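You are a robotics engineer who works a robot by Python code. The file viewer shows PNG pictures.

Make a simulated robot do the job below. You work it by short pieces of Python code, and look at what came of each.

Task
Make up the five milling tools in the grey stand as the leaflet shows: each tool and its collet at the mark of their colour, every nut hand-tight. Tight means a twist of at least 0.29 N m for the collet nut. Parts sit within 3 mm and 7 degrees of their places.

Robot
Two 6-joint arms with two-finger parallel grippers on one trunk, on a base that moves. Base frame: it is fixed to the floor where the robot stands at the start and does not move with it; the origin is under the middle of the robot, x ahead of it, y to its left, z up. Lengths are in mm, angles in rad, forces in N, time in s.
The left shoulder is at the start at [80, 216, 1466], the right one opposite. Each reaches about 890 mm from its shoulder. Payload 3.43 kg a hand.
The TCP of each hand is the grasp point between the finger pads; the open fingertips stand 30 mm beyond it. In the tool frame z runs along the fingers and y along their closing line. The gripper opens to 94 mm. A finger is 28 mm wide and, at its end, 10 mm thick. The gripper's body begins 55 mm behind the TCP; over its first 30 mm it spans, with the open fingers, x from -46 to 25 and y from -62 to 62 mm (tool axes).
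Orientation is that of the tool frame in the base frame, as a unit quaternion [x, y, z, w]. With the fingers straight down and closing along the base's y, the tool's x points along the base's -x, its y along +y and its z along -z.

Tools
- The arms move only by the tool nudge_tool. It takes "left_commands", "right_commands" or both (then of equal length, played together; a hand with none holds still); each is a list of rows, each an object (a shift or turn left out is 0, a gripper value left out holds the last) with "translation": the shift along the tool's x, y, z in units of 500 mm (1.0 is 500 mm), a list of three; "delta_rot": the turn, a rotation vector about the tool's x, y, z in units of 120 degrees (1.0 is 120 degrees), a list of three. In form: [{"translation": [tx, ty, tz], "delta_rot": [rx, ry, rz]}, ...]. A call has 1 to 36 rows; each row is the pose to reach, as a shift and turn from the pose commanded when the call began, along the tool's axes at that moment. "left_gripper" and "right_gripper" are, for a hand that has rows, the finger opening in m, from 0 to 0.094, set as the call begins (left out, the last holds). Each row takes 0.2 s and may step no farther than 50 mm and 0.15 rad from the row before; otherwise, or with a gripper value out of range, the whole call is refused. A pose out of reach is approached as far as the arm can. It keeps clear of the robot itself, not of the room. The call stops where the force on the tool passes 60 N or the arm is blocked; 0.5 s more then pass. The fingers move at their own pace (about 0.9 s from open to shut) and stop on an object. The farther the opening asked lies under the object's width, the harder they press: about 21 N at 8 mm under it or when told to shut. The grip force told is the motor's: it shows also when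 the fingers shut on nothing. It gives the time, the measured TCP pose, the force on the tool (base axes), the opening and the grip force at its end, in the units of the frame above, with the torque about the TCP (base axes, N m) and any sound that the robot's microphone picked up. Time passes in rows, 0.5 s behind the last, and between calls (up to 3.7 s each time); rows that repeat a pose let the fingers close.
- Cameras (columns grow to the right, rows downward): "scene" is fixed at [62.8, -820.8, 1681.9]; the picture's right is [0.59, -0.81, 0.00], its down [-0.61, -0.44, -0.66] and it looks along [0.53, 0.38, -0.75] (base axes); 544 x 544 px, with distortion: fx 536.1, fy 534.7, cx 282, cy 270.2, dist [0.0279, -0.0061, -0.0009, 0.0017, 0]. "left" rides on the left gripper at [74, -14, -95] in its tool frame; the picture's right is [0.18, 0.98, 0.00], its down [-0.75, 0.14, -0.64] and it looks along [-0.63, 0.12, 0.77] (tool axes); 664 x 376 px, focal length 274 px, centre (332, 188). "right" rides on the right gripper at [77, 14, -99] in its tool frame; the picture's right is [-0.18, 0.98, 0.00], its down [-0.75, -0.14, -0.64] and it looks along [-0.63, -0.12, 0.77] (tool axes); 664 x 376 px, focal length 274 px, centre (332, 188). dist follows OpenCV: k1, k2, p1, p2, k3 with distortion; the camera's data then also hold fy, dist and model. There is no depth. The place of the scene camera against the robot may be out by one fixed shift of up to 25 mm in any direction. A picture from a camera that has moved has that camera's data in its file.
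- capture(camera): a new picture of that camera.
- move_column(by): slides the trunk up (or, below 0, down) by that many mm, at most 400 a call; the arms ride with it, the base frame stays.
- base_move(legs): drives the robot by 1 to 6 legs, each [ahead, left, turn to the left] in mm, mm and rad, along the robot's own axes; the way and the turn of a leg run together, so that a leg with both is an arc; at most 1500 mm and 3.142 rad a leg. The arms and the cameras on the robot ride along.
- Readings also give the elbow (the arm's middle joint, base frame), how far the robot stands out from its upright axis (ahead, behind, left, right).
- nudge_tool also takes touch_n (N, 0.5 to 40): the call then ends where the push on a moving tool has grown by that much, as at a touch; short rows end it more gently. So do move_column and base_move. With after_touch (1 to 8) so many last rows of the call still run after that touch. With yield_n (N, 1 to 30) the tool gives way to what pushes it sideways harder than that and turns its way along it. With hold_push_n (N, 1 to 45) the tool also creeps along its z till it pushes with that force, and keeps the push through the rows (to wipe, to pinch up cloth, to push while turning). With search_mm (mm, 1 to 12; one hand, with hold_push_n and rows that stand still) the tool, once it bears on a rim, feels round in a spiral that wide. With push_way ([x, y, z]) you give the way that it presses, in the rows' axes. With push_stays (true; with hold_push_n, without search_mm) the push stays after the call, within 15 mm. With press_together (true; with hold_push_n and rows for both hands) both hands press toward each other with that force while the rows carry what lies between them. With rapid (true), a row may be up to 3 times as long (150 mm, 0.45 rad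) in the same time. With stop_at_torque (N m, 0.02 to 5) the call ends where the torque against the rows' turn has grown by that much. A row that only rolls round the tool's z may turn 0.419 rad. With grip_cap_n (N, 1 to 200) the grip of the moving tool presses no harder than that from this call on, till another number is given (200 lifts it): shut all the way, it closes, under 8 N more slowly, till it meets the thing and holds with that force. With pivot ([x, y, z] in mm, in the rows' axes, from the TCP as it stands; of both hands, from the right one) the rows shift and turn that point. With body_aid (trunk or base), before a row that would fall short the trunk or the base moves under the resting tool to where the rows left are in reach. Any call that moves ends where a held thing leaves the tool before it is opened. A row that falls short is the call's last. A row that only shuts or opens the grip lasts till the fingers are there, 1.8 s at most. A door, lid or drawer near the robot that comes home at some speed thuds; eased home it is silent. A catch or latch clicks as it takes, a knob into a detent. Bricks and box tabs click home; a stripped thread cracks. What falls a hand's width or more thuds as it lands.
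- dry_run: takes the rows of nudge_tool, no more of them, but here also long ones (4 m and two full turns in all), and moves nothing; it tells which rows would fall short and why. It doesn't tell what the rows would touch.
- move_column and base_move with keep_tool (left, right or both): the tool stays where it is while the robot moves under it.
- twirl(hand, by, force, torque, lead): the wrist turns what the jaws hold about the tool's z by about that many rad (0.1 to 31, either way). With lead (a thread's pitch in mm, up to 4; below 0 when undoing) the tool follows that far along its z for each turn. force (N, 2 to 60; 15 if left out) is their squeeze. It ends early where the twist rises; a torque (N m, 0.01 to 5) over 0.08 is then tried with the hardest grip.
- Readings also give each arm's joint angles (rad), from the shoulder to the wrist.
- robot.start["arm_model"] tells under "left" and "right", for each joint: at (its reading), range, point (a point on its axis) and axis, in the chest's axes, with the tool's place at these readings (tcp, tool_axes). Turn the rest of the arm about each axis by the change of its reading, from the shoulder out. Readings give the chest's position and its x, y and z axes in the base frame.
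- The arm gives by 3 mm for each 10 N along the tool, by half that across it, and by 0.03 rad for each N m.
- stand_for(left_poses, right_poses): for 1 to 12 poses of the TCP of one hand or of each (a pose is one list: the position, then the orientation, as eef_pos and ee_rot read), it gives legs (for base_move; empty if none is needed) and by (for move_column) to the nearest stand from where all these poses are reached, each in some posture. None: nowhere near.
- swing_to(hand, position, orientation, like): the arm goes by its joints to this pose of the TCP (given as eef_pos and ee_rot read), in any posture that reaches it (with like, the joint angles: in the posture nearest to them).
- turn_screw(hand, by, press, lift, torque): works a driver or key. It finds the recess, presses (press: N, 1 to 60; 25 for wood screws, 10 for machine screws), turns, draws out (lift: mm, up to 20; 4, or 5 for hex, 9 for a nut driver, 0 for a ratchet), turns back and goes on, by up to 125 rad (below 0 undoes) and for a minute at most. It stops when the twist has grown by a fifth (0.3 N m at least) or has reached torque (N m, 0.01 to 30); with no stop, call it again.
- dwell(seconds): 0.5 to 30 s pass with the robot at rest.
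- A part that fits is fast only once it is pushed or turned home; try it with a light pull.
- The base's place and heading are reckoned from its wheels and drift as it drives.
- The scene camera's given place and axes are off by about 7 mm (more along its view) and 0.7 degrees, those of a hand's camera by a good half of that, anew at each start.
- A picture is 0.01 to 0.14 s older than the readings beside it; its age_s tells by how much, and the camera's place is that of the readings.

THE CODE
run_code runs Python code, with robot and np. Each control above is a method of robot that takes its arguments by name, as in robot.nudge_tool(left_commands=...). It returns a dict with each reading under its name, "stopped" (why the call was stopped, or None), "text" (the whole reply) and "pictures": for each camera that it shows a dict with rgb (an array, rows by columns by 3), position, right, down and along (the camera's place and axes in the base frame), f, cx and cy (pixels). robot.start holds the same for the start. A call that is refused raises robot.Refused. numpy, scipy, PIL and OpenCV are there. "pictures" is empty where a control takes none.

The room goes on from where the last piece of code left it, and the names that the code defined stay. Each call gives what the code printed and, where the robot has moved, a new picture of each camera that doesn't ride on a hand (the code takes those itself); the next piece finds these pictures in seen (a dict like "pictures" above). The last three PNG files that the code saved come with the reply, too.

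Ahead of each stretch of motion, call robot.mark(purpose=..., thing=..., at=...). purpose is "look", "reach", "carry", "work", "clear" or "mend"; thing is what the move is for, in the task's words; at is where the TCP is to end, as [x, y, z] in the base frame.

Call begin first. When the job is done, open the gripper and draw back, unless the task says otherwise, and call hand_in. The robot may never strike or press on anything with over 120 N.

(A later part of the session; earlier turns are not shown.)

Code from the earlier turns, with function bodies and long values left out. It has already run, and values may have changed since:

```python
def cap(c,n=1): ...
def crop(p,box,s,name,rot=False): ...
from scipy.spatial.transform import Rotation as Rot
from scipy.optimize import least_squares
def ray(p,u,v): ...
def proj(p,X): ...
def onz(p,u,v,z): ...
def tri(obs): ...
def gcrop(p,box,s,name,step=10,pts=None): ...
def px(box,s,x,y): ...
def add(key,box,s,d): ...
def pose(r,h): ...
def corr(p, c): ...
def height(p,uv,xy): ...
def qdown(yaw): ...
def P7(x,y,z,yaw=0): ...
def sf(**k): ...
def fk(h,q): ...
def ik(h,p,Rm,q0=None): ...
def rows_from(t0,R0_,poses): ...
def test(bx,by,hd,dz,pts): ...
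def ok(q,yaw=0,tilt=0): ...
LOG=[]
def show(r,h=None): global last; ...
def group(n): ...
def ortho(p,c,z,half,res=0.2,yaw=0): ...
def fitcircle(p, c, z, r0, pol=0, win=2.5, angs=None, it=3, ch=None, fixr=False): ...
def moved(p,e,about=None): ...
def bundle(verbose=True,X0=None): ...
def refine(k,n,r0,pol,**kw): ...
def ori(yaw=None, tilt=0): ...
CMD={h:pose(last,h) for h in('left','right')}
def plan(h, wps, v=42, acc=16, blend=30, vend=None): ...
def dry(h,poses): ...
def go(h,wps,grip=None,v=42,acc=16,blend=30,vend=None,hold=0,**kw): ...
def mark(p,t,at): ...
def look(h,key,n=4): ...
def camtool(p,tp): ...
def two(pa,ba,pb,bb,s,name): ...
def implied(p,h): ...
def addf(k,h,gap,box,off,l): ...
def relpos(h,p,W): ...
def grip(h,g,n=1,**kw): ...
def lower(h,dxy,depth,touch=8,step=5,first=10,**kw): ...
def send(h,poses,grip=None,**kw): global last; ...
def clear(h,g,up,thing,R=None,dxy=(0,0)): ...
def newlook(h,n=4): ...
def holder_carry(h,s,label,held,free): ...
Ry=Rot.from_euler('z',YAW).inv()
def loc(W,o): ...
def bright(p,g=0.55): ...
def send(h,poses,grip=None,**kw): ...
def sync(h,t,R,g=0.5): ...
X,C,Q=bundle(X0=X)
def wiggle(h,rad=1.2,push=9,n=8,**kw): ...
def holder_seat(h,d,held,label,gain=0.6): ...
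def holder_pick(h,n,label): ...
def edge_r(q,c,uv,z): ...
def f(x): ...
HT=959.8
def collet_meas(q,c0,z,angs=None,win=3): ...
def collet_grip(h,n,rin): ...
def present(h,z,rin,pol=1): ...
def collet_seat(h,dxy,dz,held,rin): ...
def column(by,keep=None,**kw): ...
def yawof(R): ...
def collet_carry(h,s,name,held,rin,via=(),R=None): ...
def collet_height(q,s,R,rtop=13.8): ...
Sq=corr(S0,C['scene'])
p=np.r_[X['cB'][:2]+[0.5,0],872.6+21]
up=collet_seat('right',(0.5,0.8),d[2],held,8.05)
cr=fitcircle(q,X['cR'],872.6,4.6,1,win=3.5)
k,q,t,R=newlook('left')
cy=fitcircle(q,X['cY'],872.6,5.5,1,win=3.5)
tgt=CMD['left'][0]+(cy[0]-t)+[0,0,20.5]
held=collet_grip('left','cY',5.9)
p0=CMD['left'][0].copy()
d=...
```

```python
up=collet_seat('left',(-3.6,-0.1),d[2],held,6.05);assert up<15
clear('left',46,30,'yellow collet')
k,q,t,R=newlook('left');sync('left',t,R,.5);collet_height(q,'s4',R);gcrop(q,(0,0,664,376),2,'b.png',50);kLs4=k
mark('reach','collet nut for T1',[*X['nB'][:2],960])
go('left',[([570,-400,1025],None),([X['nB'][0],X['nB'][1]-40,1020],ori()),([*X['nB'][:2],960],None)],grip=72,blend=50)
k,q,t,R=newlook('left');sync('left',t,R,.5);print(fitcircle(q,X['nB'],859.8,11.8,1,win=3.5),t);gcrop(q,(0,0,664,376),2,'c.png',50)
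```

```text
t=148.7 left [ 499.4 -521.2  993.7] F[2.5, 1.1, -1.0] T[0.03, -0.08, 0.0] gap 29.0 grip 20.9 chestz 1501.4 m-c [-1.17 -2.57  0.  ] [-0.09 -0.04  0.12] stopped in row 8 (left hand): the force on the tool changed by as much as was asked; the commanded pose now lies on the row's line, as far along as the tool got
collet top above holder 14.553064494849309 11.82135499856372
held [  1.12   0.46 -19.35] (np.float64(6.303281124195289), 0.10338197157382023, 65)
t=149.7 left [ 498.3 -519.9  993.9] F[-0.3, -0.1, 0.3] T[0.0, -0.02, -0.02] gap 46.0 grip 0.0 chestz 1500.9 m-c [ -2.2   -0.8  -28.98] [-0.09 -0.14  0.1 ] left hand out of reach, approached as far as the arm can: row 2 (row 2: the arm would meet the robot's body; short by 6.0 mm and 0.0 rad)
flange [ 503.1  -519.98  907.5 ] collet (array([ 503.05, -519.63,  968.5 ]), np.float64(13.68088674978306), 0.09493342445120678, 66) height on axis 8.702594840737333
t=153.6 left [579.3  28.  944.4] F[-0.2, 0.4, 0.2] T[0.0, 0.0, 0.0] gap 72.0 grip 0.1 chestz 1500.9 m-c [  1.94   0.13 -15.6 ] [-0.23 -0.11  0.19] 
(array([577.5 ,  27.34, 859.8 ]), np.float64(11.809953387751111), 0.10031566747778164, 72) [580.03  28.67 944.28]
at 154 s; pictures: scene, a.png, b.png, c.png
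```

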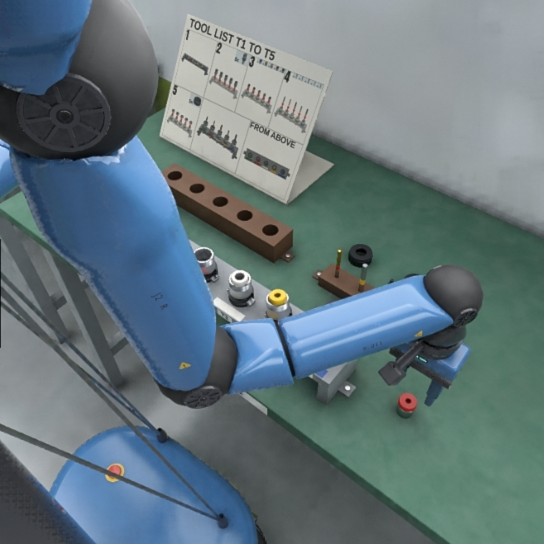

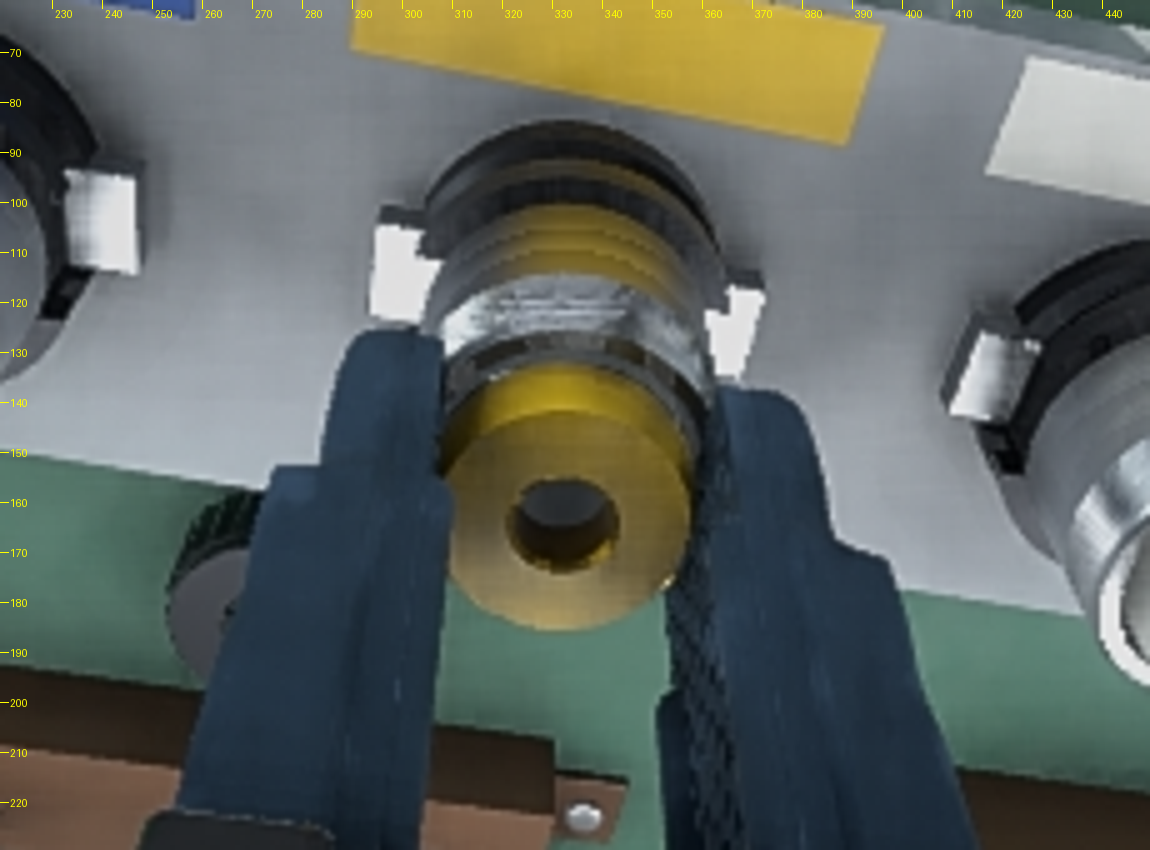

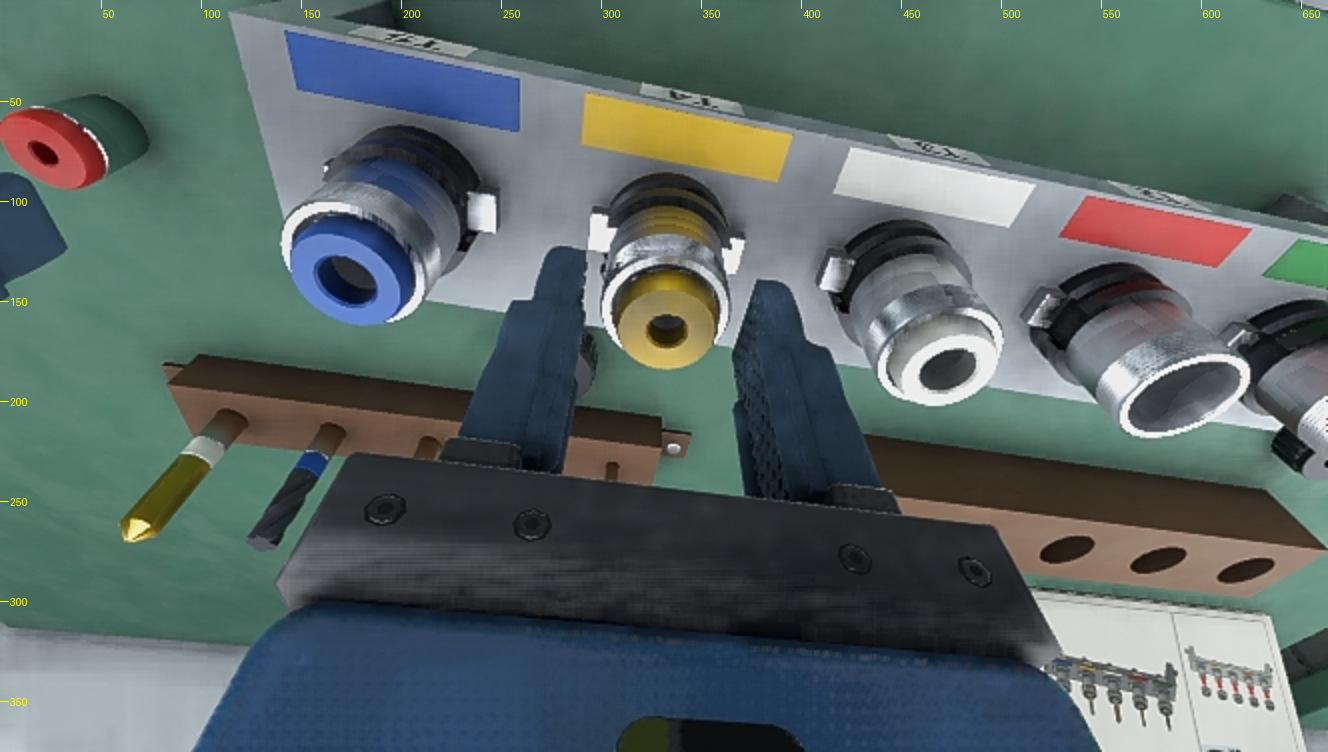

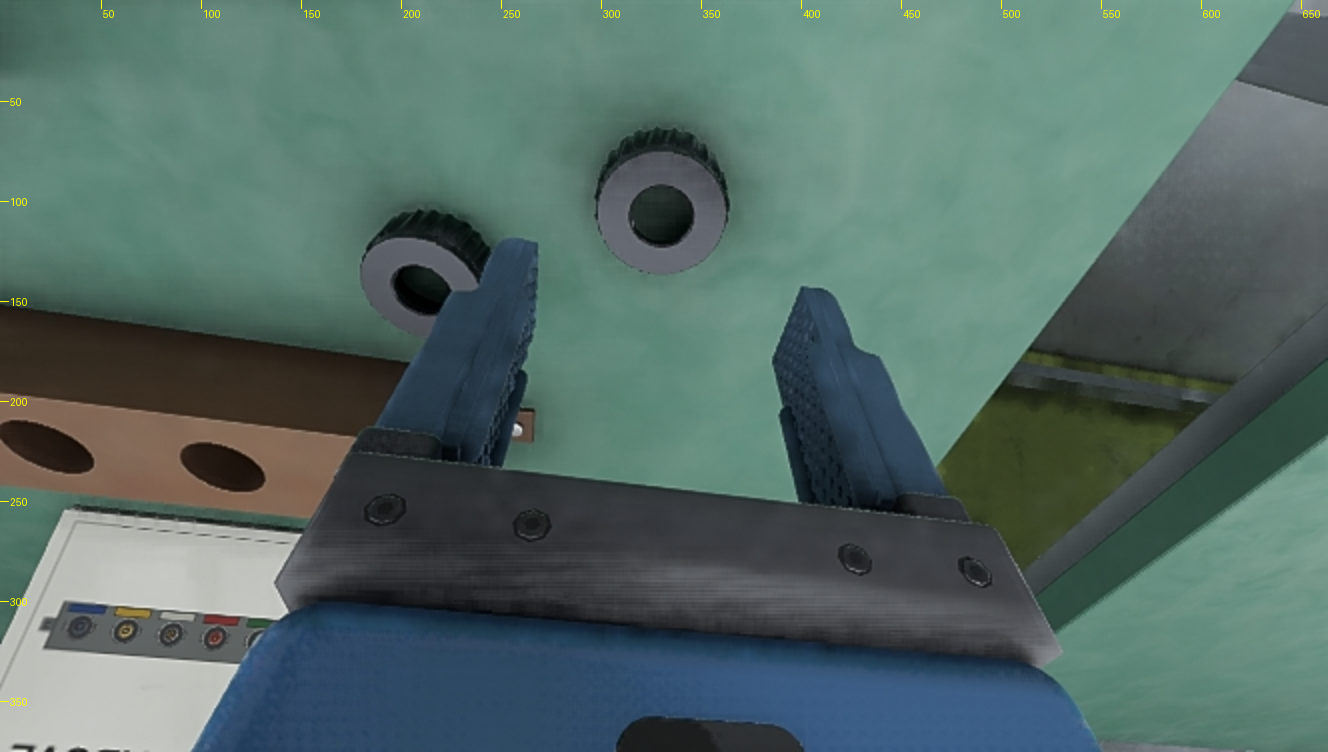

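```python
print(LOG[-1]['text'])
k,q,t,R=newlook('left');CMD['left']=(t*.7+.3*pose(last,'left')[0],R)
_send2=send
def send(h,poses,grip=None,**kw):
    r=_send2(h,poses,grip,**kw)
    if 'out of reach' in r['text']:
        CMD[h]=pose(r,h);raise Exception('fell short')
    return r
s=cap('scene',6);gcrop(s,(180,230,330,340),8,'a.png',pts=proj(Sq,np.array([np.r_[X[n][:2],968.5] for n in ['s3','s4']])))
k,q,t,R=newlook('right');gcrop(q,(0,0,664,376),2,'b.png',50);cr=fitcircle(q,X['cR'],872.6,4.7,1,win=3.5);print('cR',cr,cr[0]-t)
```

```text
t: 153.6
left_eef_pos: [579.3, 28.0, 944.4]
left_ee_rot: [0.026, 1.0, -0.002, 0.001]
left_wrist_force: [-0.2, 0.4, 0.2]
left_ft_torque: [0.0, 0.0, 0.0]
left_finger_gap: 72.0
left_grasp_force: 0.1
left_joint angles: [0.391, 0.044, 0.0, 1.672, 0.002, -1.716, -0.443]
left_elbow: [284.5, -92.0, 1140.0]
right_eef_pos: [518.6, -766.9, 944.4]
right_ee_rot: [0.028, 1.0, 0.0, 0.0]
right_wrist_force: [-0.1, -0.6, 0.2]
right_ft_torque: [0.0, -0.02, -0.03]
right_finger_gap: 45.6
right_grasp_force: 0.0
right_joint angles: [0.667, 0.007, 0.0, 1.71, 0.0, -1.717, -0.611]
right_elbow: [265.8, -569.8, 1138.6]
left joints allow a turn about the tool's z of: [2.443, -3.316]
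trunk travel left (down, up): [-833.0, 7.0]
robot x, y, heading: [155.0, -330.6, -0.005]
stands out: [474.0, 380.0, 409.0, 491.0]
chest position: [155.8, -329.9, 1500.9]
chest axes: [[1.0, 0.0005, -0.0002], [-0.0005, 1.0, -0.0001], [0.0002, 0.0001, 1.0]]
cR (array([ 517.07, -765.94,  872.6 ]), np.float64(4.737381153492735), 0.15043472879190123, 72) [ -0.54   1.1  -72.19]
at 154 s; pictures: a.png, b.png
```

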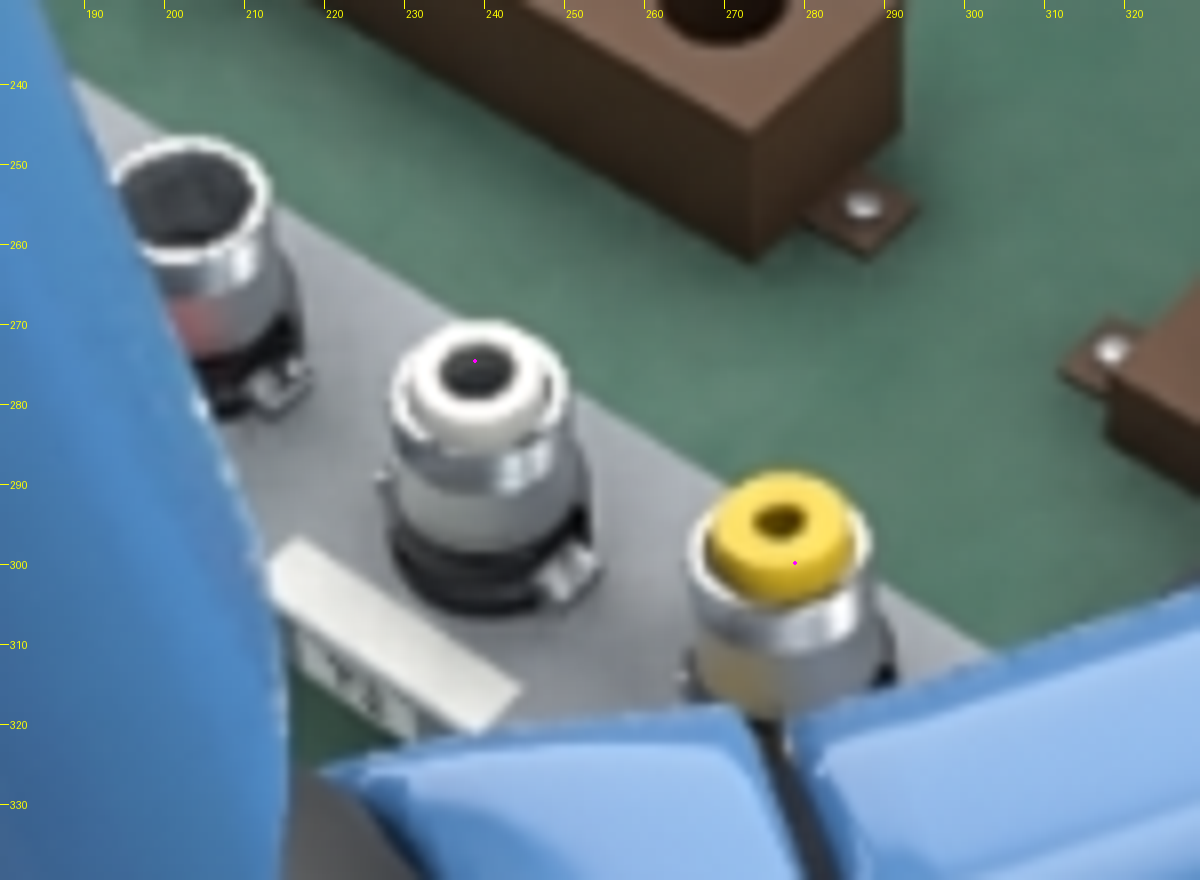

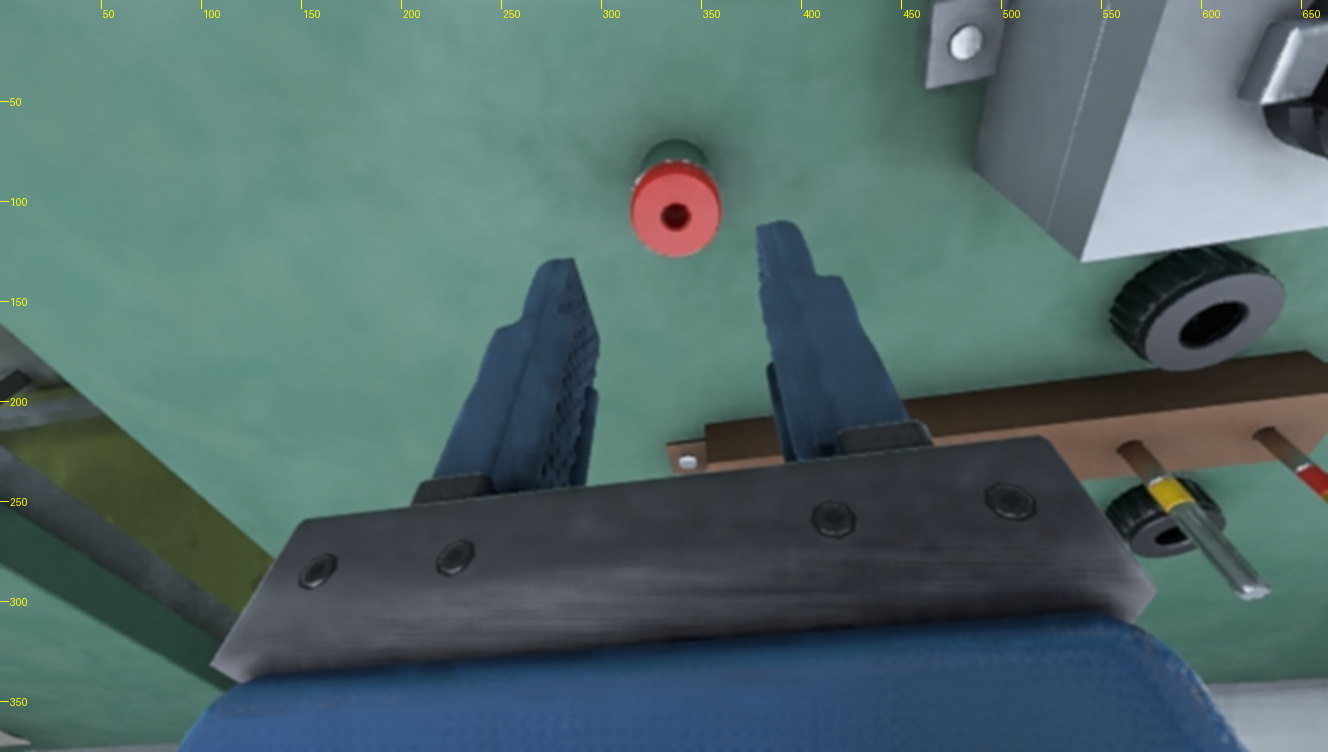

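```python
sync('right',t,R,.5)
mark('mend','tool holder at T4',[*X['s4'][:2],1026])
p0=CMD['right'][0].copy()
go('right',[(p0+[5,20,84],None),([*X['s4'][:2],1028],ori())],grip=60,blend=50)
k,q,t,R=newlook('right');sync('right',t,R,.5);print(t)
ring=lambda c,z,r:np.array([[c[0]+r*np.cos(a),c[1]+r*np.sin(a),z] for a in np.arange(0,6.28,.3)])
gcrop(q,(0,0,664,376),2,'a.png',50);gcrop(bright(q,.7),(270,30,410,180),8,'b.png',pts=proj(q,np.vstack([ring(X['s4'],HT,18.8),ring(X['s4'],907.5,23)])))
s=cap('scene',6);gcrop(bright(s,.7),(220,260,350,370),9,'c.png')
```

```text
t=156.0 right [ 502.7 -519.1 1026.7] F[-1.5, -0.8, -0.2] T[0.02, -0.01, 0.01] gap 59.8 grip 0.0 chestz 1500.9 m-c [-1.7  -0.63 -1.3 ] [-0.34  0.01 -0.15] 
[ 502.96 -518.   1027.6 ]
at 156 s; pictures: scene, a.png, b.png, c.png
```

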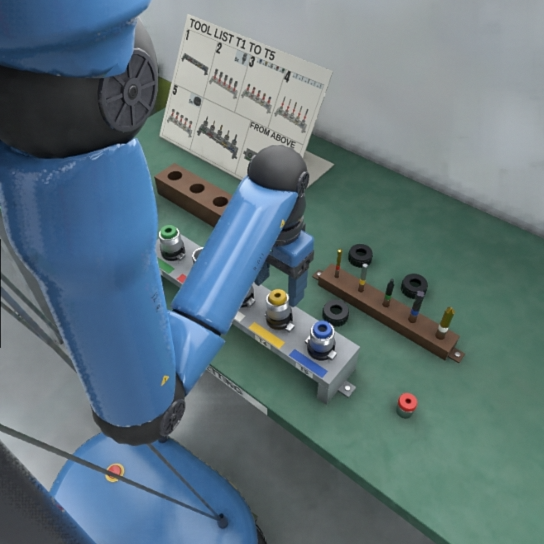

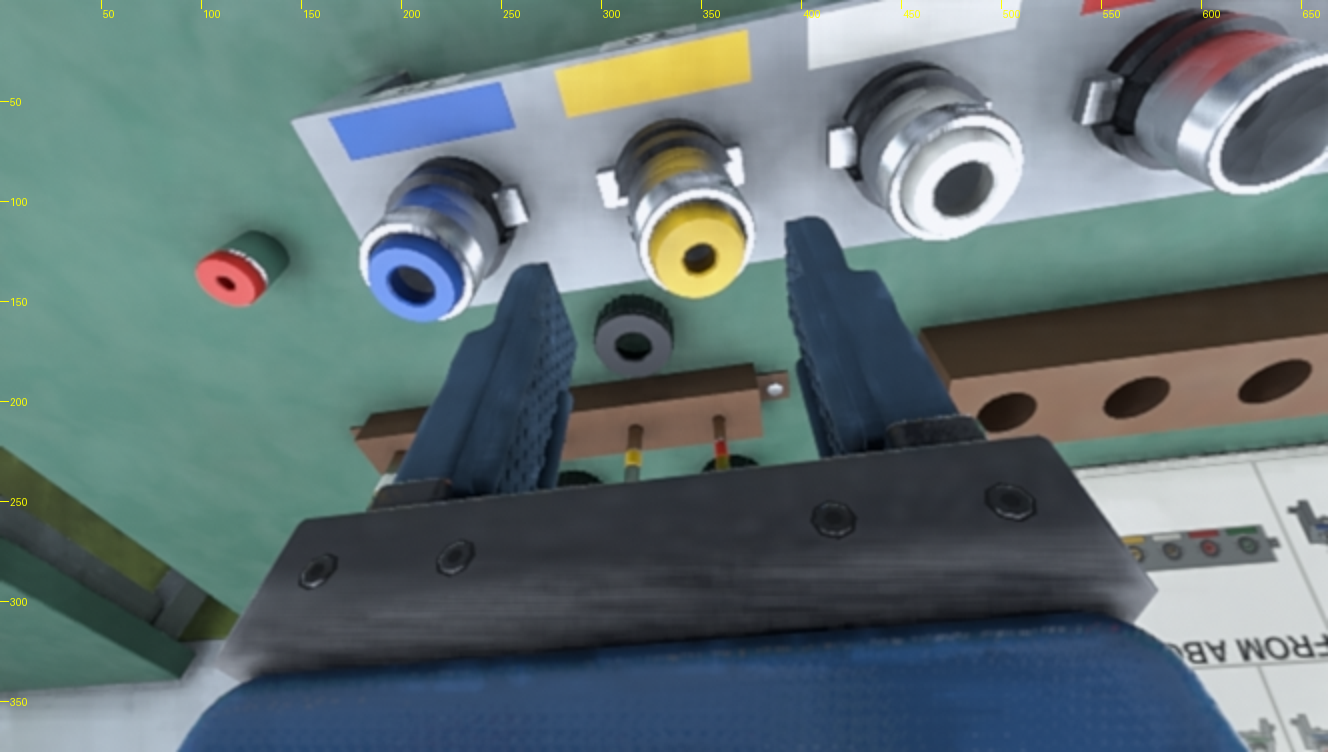

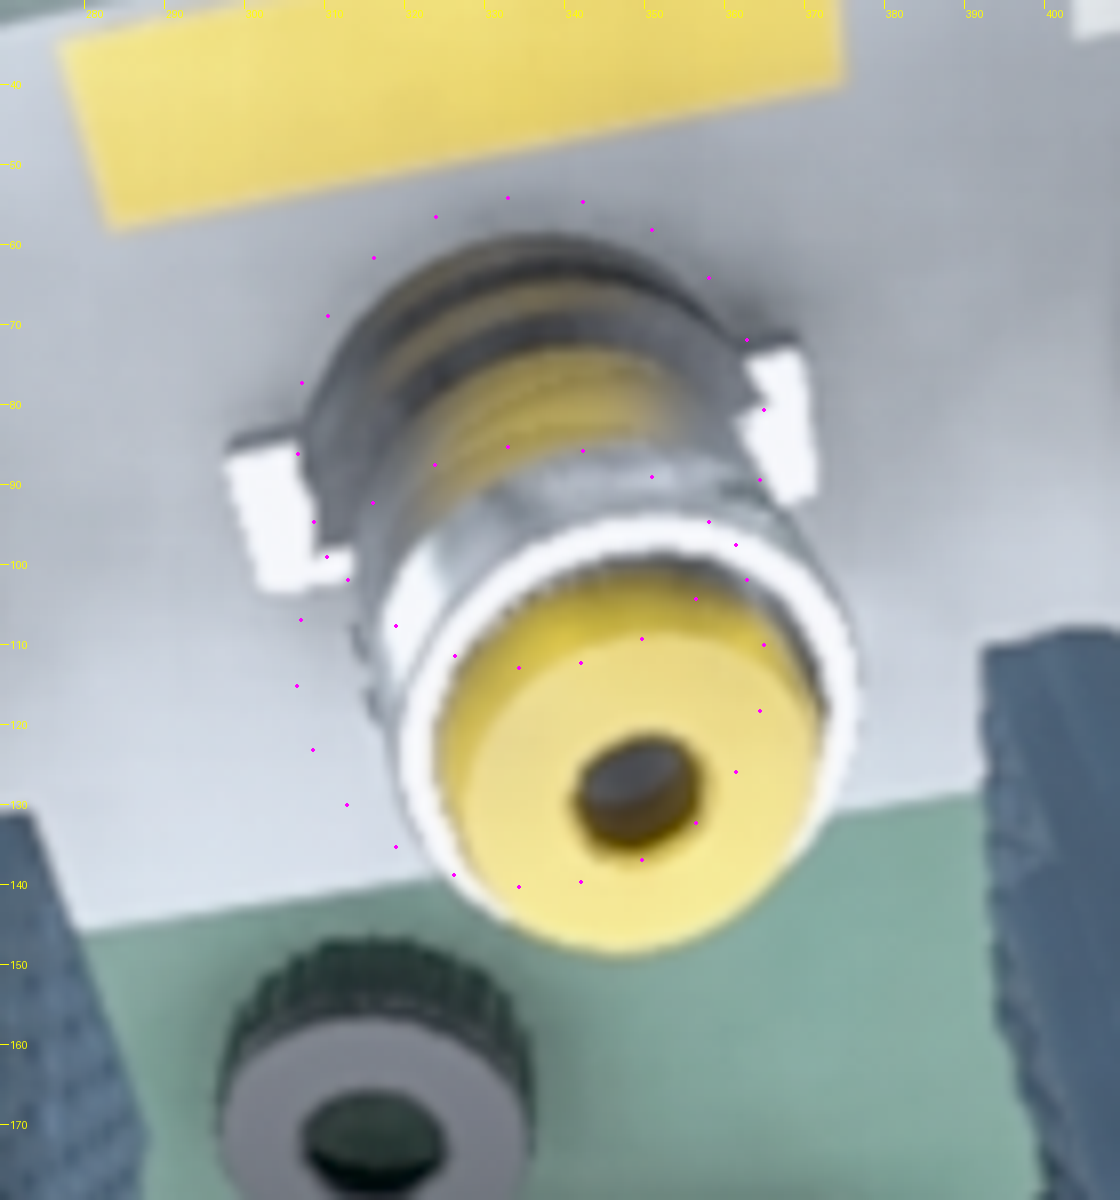

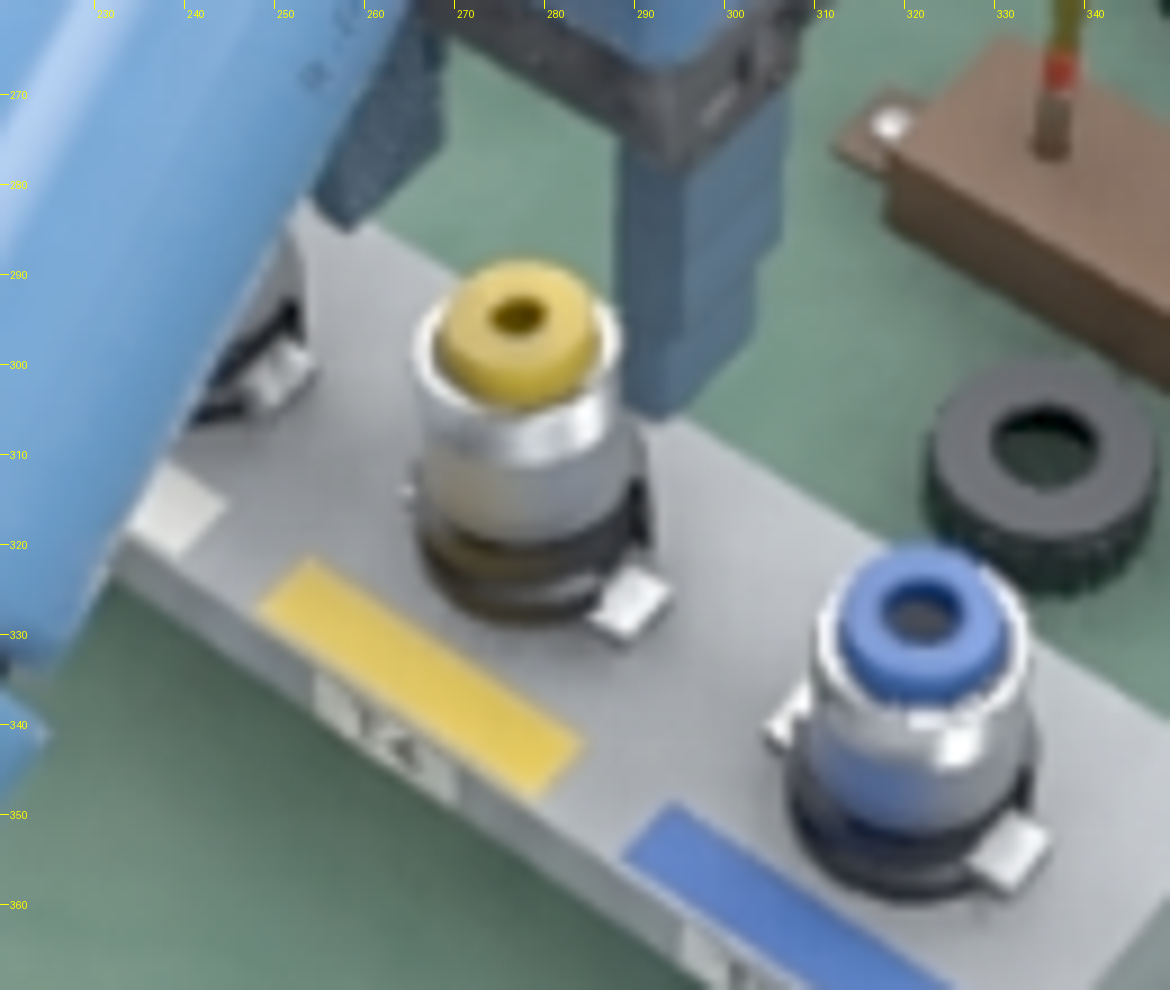

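```python
bh=((270,30),8);bs_=((220,260),9)
# frame offset of this picture, from the two seated neighbours
off=np.mean([fitcircle(q,X[n],907.5,23,1,angs=np.arange(135,226,4),fixr=True,win=4)[0]-X[n] for n in ['s3','s5']],0);off[2]=0;print('off',off)
qq=moved(q,np.r_[-off,0,0,0])
ct,e=tri([(qq,*px(*bh,638,793)),(Sq,*px(*bs_,517,315))]);print('collet top',ct,e,ct-X['s4'])
ht,e=tri([(qq,*px(*bh,629,728)),(Sq,*px(*bs_,517,345))]);print('holder top',ht,e,ht-X['s4'])
cb,e=tri([(qq,*px((0,0),2,411,286)),(Sq,*px(*bs_,921,613))]);print('blue top',cb-X['s5'],e)
def circ(C_,ax,r,angs):
    u=np.cross([0,1,0],ax);u/=np.linalg.norm(u);v=np.cross(ax,u);return C_+r*(np.outer(np.cos(angs),u)+np.outer(np.sin(angs),v))
A=np.radians(np.arange(0,360,1))
rim=[px(*bh,*p_) for p_ in [(402,750),(430,640),(520,548),(650,512),(770,545),(845,630),(856,710),(440,865)]]
fl=[px(*bh,*p_) for p_ in [(325,370),(370,300),(450,248),(540,232),(630,252),(700,300)]]
fls=[px(*bs_,*p_) for p_ in [(422,560),(460,606),(520,626),(580,614)]]
def dist(p,W,pts): uv=proj(p,W);return [np.min(np.linalg.norm(uv-np.array(p_),axis=1)) for p_ in pts]
def f(x):
    ax=np.array([x[3],x[4],1]);ax/=np.linalg.norm(ax);T=x[:3]
    return np.r_[dist(qq,circ(T,ax,18.8,A),rim),dist(qq,circ(T-52.3*ax,ax,23,A),fl),dist(Sq,circ(T-52.3*ax,ax,23,A),fls),proj(Sq,T+8.6*ax)[0]-px(*bs_,517,315),proj(qq,T+8.6*ax)[0]-px(*bh,638,793)]
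s_=least_squares(f,np.r_[ht,.05,.12],diff_step=1e-4);T=s_.x[:3];ax=np.r_[s_.x[3:],1];ax/=np.linalg.norm(ax)
print('top',T-X['s4'],'lean deg',np.degrees(ax[:2]),'flange',T-52.3*ax-X['s4'],s_.fun)
for hgt in (31,34):
    W=[]
    for uv in [(322,560),(352,548),(738,420),(770,402)]:
        o,dd=ray(qq,*px(*bh,*uv));Pp=T-hgt*ax;w=o+dd*((Pp-o)@ax)/(dd@ax);W.append(Ry.apply(w-Pp))
    W=np.array(W);print(hgt,W.round(1).tolist(),'twist',np.degrees(np.arctan2(W[:2,0].mean()-W[2:,0].mean(),W[2:,1].mean()-W[:2,1].mean())))
```

```text
off [ 0.62 -1.29  0.  ]
collet top [ 510.34 -510.08  970.14] [np.float64(0.2813321684633503), np.float64(0.2813321684634435)] [ 5.94  8.39 62.63]
holder top [ 509.36 -510.35  961.88] [np.float64(0.7471696839038131), np.float64(0.7471696839038848)] [ 4.96  8.12 54.37]
blue top [ 0.14  0.69 59.32] [np.float64(0.035012684577014924), np.float64(0.03501268457706897)]
top [ 5.06  8.03 54.57] lean deg [3.88 8.01] flange [1.51 0.72 2.91] [ 0.84  0.44  0.13  0.11  0.23  0.3   0.03  0.38  0.27  0.51  0.49  0.25  0.24  0.11  0.49  0.78  0.44  0.78 -0.63 -0.15  1.26  0.08]
31 [[-6.6, -20.9, 3.4], [-7.1, -18.1, 3.1], [-10.4, 17.1, -1.9], [-11.3, 20.0, -2.2]] twist 5.915606911916085
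34 [[-5.3, -21.0, 3.4], [-5.8, -18.1, 3.0], [-9.1, 17.6, -2.0], [-10.0, 20.6, -2.4]] twist 5.915606911916087
at 156 s; pictures: none, as the robot has not moved
```

```python
lean=Rot.from_rotvec(np.cross([0,0,1],ax)/np.linalg.norm(np.cross([0,0,1],ax))*np.arccos(ax[2]))
Rg=lean*Rot.from_euler('z',np.radians(5.9))*ori()
dcmd=CMD['right'][0]-(t-off)   # commanded minus true
tg=T+8*ax+dcmd
mark('mend','tool holder at T4',tg)
go('right',[(tg+35*ax,Rg),(tg,None)],v=20,acc=10,vend=8,blend=12)
r=grip('right',26);assert 37<r['right_finger_gap']<41
k,q,t,R=newlook('right');gcrop(bright(q,.7),(260,50,410,220),7,'a.png')
```

```text
t=157.4 right [ 513.6 -511.8  970.3] F[-0.2, -0.8, -0.5] T[0.0, 0.03, -0.03] gap 59.8 grip 0.0 chestz 1500.9 m-c [ 2.27 -0.95  0.11] [-0.08  0.15 -0.1 ] 
t=158.4 right [ 513.9 -511.7  970. ] F[0.1, 0.5, -0.5] T[-0.07, 0.01, -0.01] gap 38.6 grip 20.5 chestz 1500.8 m-c [ 2.57 -0.85 -0.19] [-0.2   0.15 -0.09]
at 158 s; pictures: scene, a.png
```

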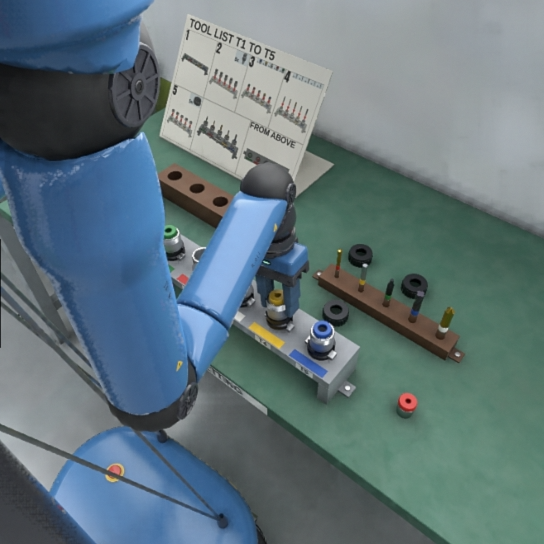

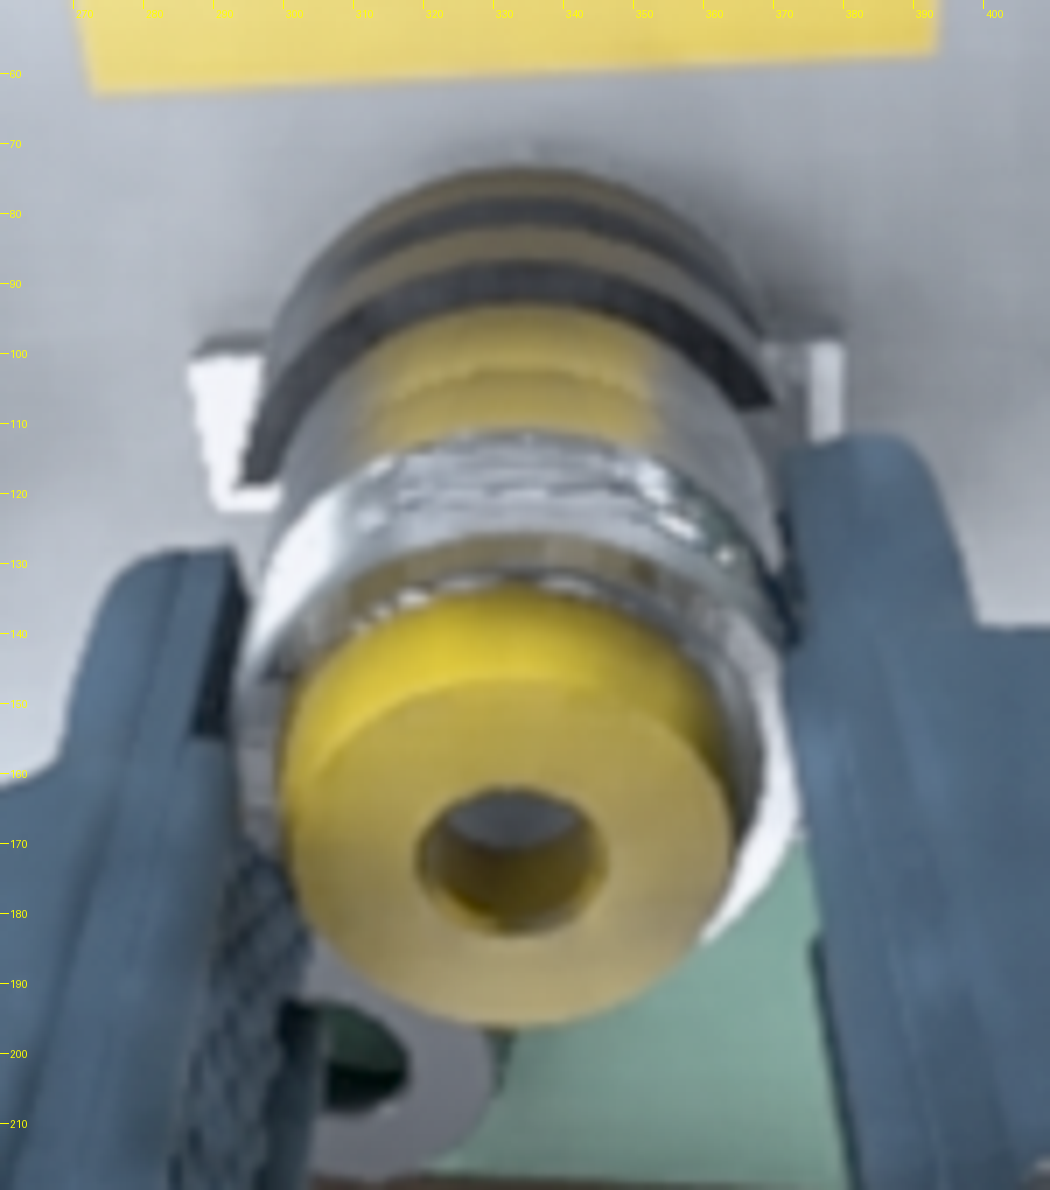

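```python
def upright(q,t,R,R2=None):
    R2=ori() if R2 is None else R2
    return moved(q,np.r_[0,0,0,(R2*R.inv()).as_rotvec()],t)
qu=upright(q,t,R)
hz=-8.0
ct=fitcircle(qu,t+[-3,0,0],t[2]+hz,16.1,1,angs=range(100,261,4),fixr=True,win=2.5);print('top inner',ct[0]-t,ct[1:])
cf=fitcircle(qu,t+[-3,0,0],t[2]+hz-52.3,23,1,angs=range(135,226,4),fixr=True,win=3.5);print('flange',cf[0]-t,cf[1:])
held=np.r_[(cf[0]-t)[:2],hz]
tg=np.r_[X['s4'][:2]-held[:2],HT+9-hz]+[-2,0.7,1.0]   # with the present offset of command against reading
p0=CMD['right'][0]
go('right',[(p0+3*ax,None),(tg,ori())],v=6,acc=3,blend=3,touch_n=20)
k,q,t,R=newlook('right');print(t)
off=np.mean([fitcircle(q,X[n],907.5,23,1,angs=np.arange(135,226,4),fixr=True,win=4)[0]-X[n] for n in ['s3','s5']],0);off[2]=0
cf=fitcircle(q,t+held,t[2]+hz-52.3,23,1,angs=range(135,226,4),fixr=True,win=3.5);print('flange vs hole',cf[0]-X['s4']-off,cf[1:])
gcrop(bright(q,.7),(260,50,410,220),7,'a.png')
```

```text
top inner [-3.59 -0.41 -8.  ] (16.1, 0.17664433417062142, 29)
flange [ -3.71  -0.17 -60.3 ] (23, 0.009149685204981495, 23)
t=159.6 right [ 506.1 -519.8  975.9] F[-0.2, -1.1, -7.1] T[0.0, -0.06, 0.0] gap 38.6 grip 20.9 chestz 1500.8 m-c [-0.01 -2.2  -1.9 ] [ 0.34 -0.24  0.08] 
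[ 506.4  -516.37  975.97]
flange vs hole [-1.36  1.63  8.16] (23, 0.03612913103418336, 23)
at 160 s; pictures: scene, a.png
```

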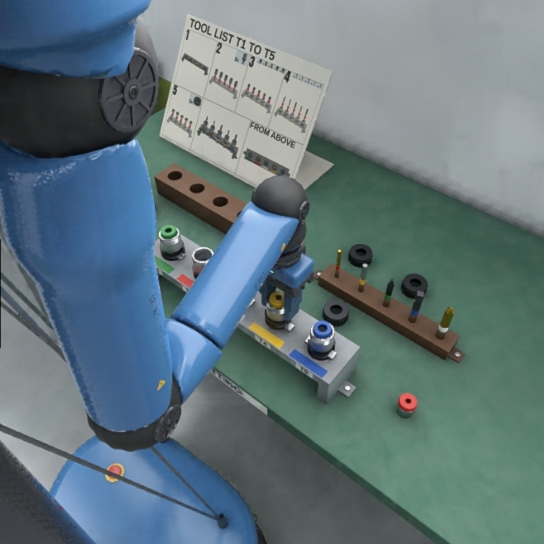

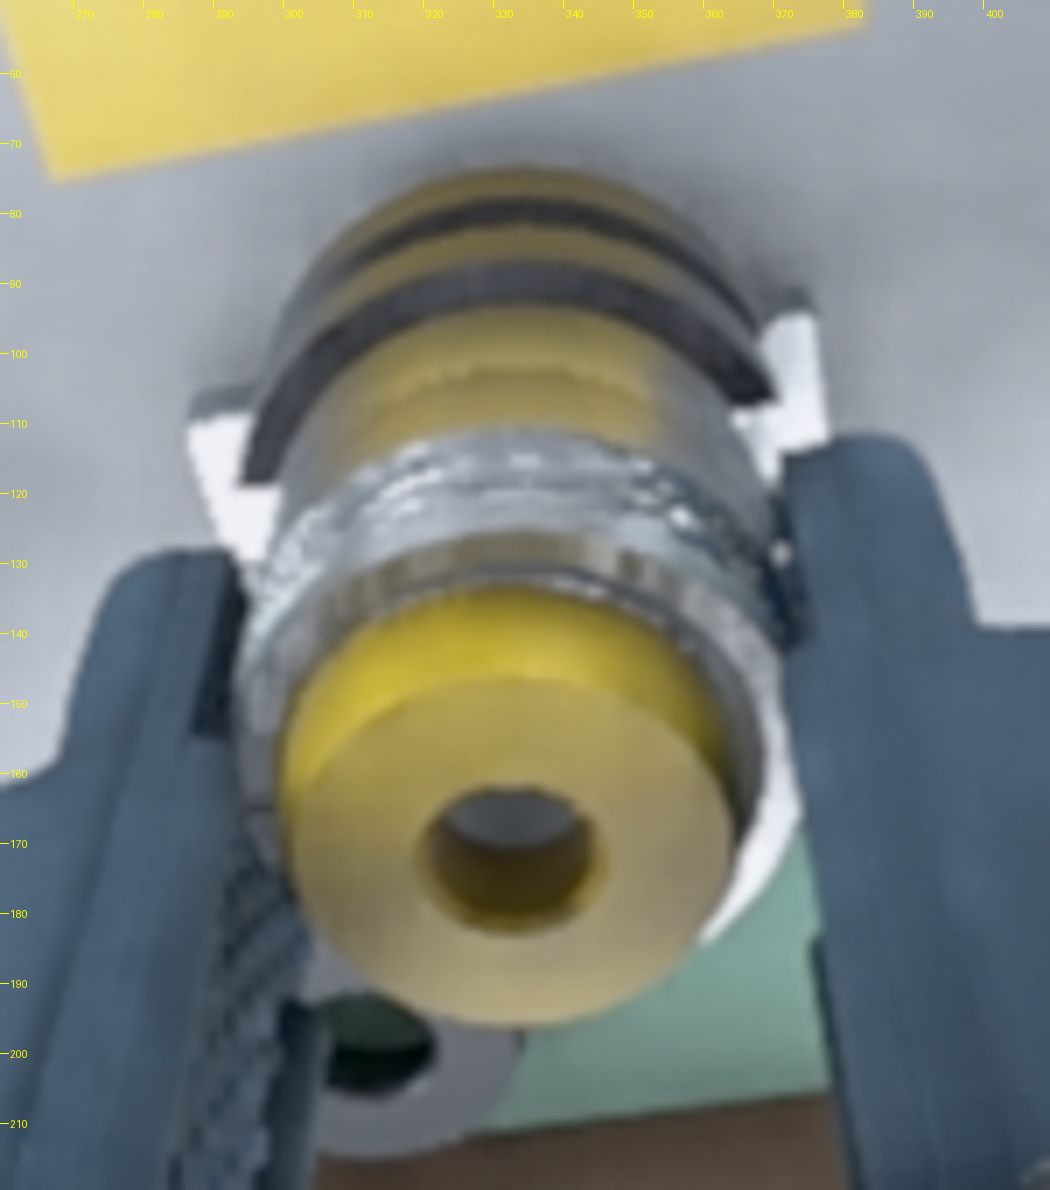

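```python
h='right';mark('mend','tool holder at T4',CMD[h][0]+[1.3,-1.5,-8])
r=lower(h,(1.3,-1.5),13,touch=12,step=2.2,first=1)
top=pose(r,h)[0][2]+hz;print('top',top)
if top>963:
    r=wiggle(h);top=pose(r,h)[0][2]+hz;print('top',top)
k,q,t,R=newlook(h);sync(h,t,R,.5);print(t[2]+hz);gcrop(bright(q,.7),(260,50,410,220),7,'a.png')
```

```text
t=161.1 right [ 507.9 -519.7  967.3] F[-1.7, 0.4, 0.0] T[-0.06, -0.05, -0.02] gap 38.6 grip 20.7 chestz 1502.3 m-c [ 0.49 -0.6   2.5 ] [ 0.11 -0.12  0.08] 
top 959.3
958.919441658497
at 161 s; pictures: scene, a.png
```

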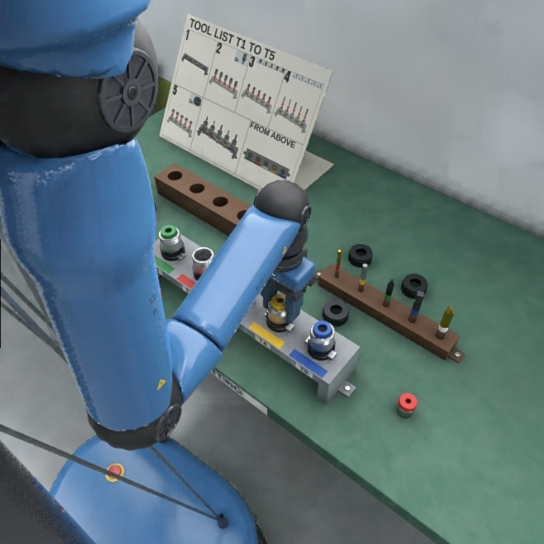

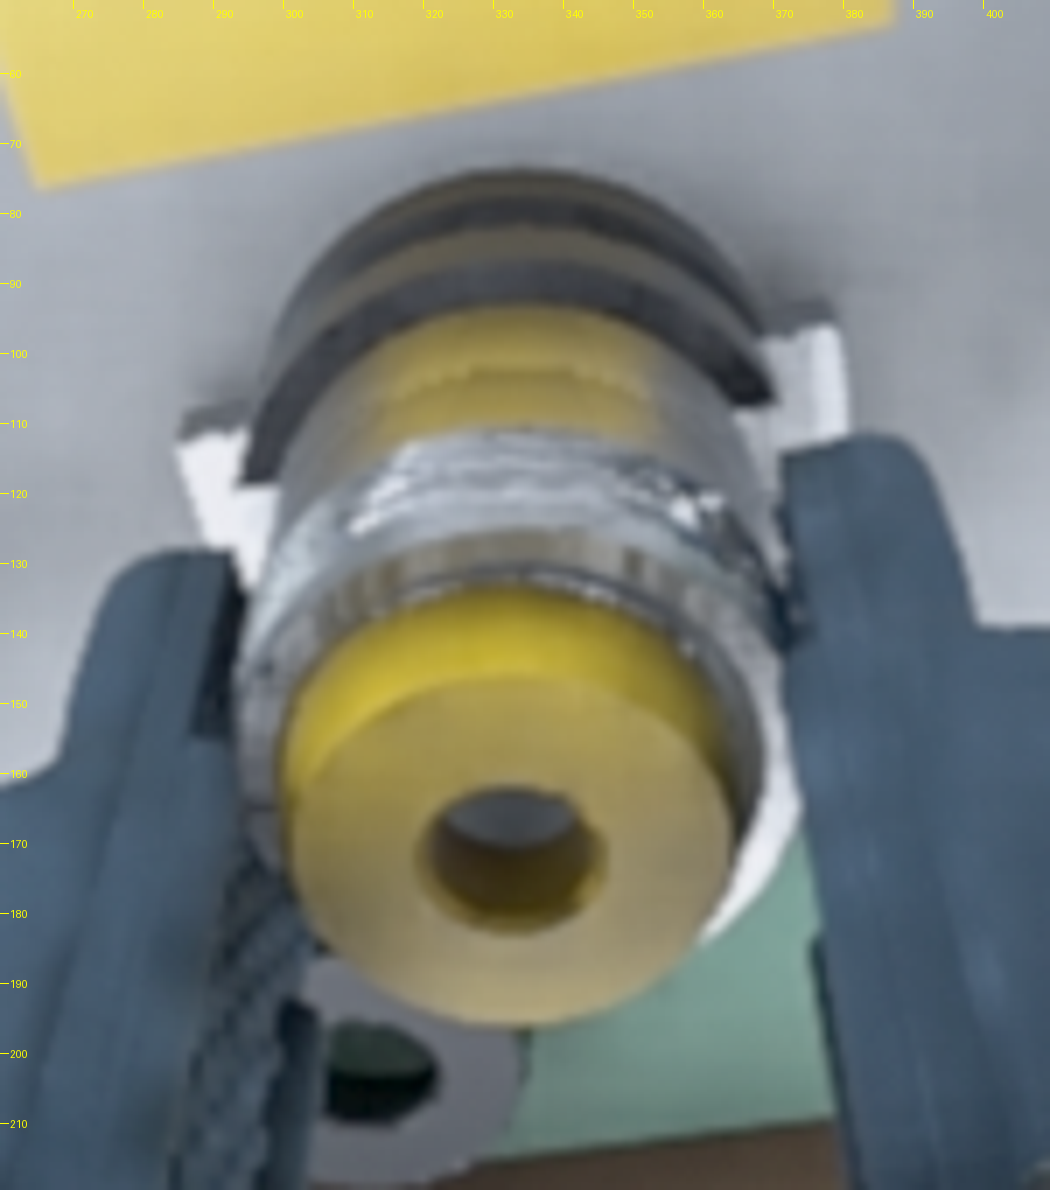

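```python
def clear(h,g,up,thing,R=None,dxy=(0,0)):
    p0=CMD[h][0];e=p0+[dxy[0],dxy[1],up]
    ps=[CMD[h]]+plan(h,[(e,R)],v=30,acc=12)
    tx=dry(h,ps);assert 'every row' in tx,tx
    mark('clear',thing,e);return send(h,ps,grip=g)
clear('right',50,56,'tool holder at T4')
k,q,t,R=newlook('right');sync('right',t,R,.6);collet_height(q,'s4',R);gcrop(q,(140,10,540,200),3.3,'b.png');kR4=k
cr=fitcircle(q,X['cR'],872.6,4.3,1,win=3.5);print('cR',cr,X['cR']);assert np.linalg.norm(cr[0]-X['cR'])<4
p=np.r_[X['cR'][:2]+[-1,0.5],872.6+21.5];mark('reach','red collet',p)
go('right',[([p[0],p[1]+10,1020],ori()),([p[0],p[1],950],None),(p,None)],grip=46,blend=45,vend=10)
present('right',872.6,4.8)
held=collet_grip('right','cR',4.9)
p0=CMD['right'][0].copy()
d=collet_carry('right','s2','red collet',held,4.9,via=[(p0+[0,0,70],None),([585,-670,1030],None),([585,-400,1030],None)])
```

```text
t=163.8 right [ 509.3 -519.4 1018.8] F[0.0, 0.7, -0.4] T[0.01, -0.01, -0.02] gap 49.6 grip 0.0 chestz 1502.3 m-c [ 1.42 -0.49 -3.06] [0.18 0.09 0.05] 
flange [ 503.51 -518.35  907.5 ] collet (array([ 503. , -518.9,  968.5]), np.float64(13.83310261869957), 0.1286625770340546, 57) height on axis 7.9447909776671395
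cR (array([ 515.63, -764.16,  872.6 ]), np.float64(4.048336254290373), 0.20390730022274672, 72) [ 517.55 -764.79  872.68]
t=166.6 right [ 515.9 -767.8  894.6] F[0.3, 0.6, 0.2] T[0.0, -0.02, 0.0] gap 45.7 grip 0.1 chestz 1502.4 m-c [-0.65 -3.51  0.5 ] [ 0.    0.11 -0.38] 
rel [  1.04   1.44 -21.62] (np.float64(4.915996523647169), 0.050140540761356434, 72)
t=167.4 right [ 516.1 -767.7  894.4] F[-0.4, 1.0, 0.9] T[-0.02, -0.01, 0.0] gap 29.0 grip 21.0 chestz 1502.4 m-c [-0.45 -3.41  0.3 ] [ 0.    0.11 -0.38] 
held [  0.84  -0.42 -21.33] (np.float64(4.982134711646894), 0.0741704234584355, 72)
t=171.1 right [ 512.6 -347.1 1025.5] F[0.0, 0.5, -1.0] T[0.03, 0.01, -0.02] gap 29.0 grip 21.0 chestz 1502.3 m-c [-1.02 -4.55  2.77] [ 0.02  0.09 -0.37] 
held [  0.8   -0.39 -21.33] (np.float64(4.9642259387105545), 0.09692753446933322, 72)
flange [-1.04  0.26  0.01] (23, 0.06473967590054741, 27)
s1 [-0.84 -0.58  0.01] (23, 0.051546451822680694, 26)
s3 [-1.78 -1.    0.  ] (23, 0.09911181341433384, 24)
corr [  0.48   3.03 -45.  ]
at 171 s; pictures: scene, b.png, c.png, a.png
```

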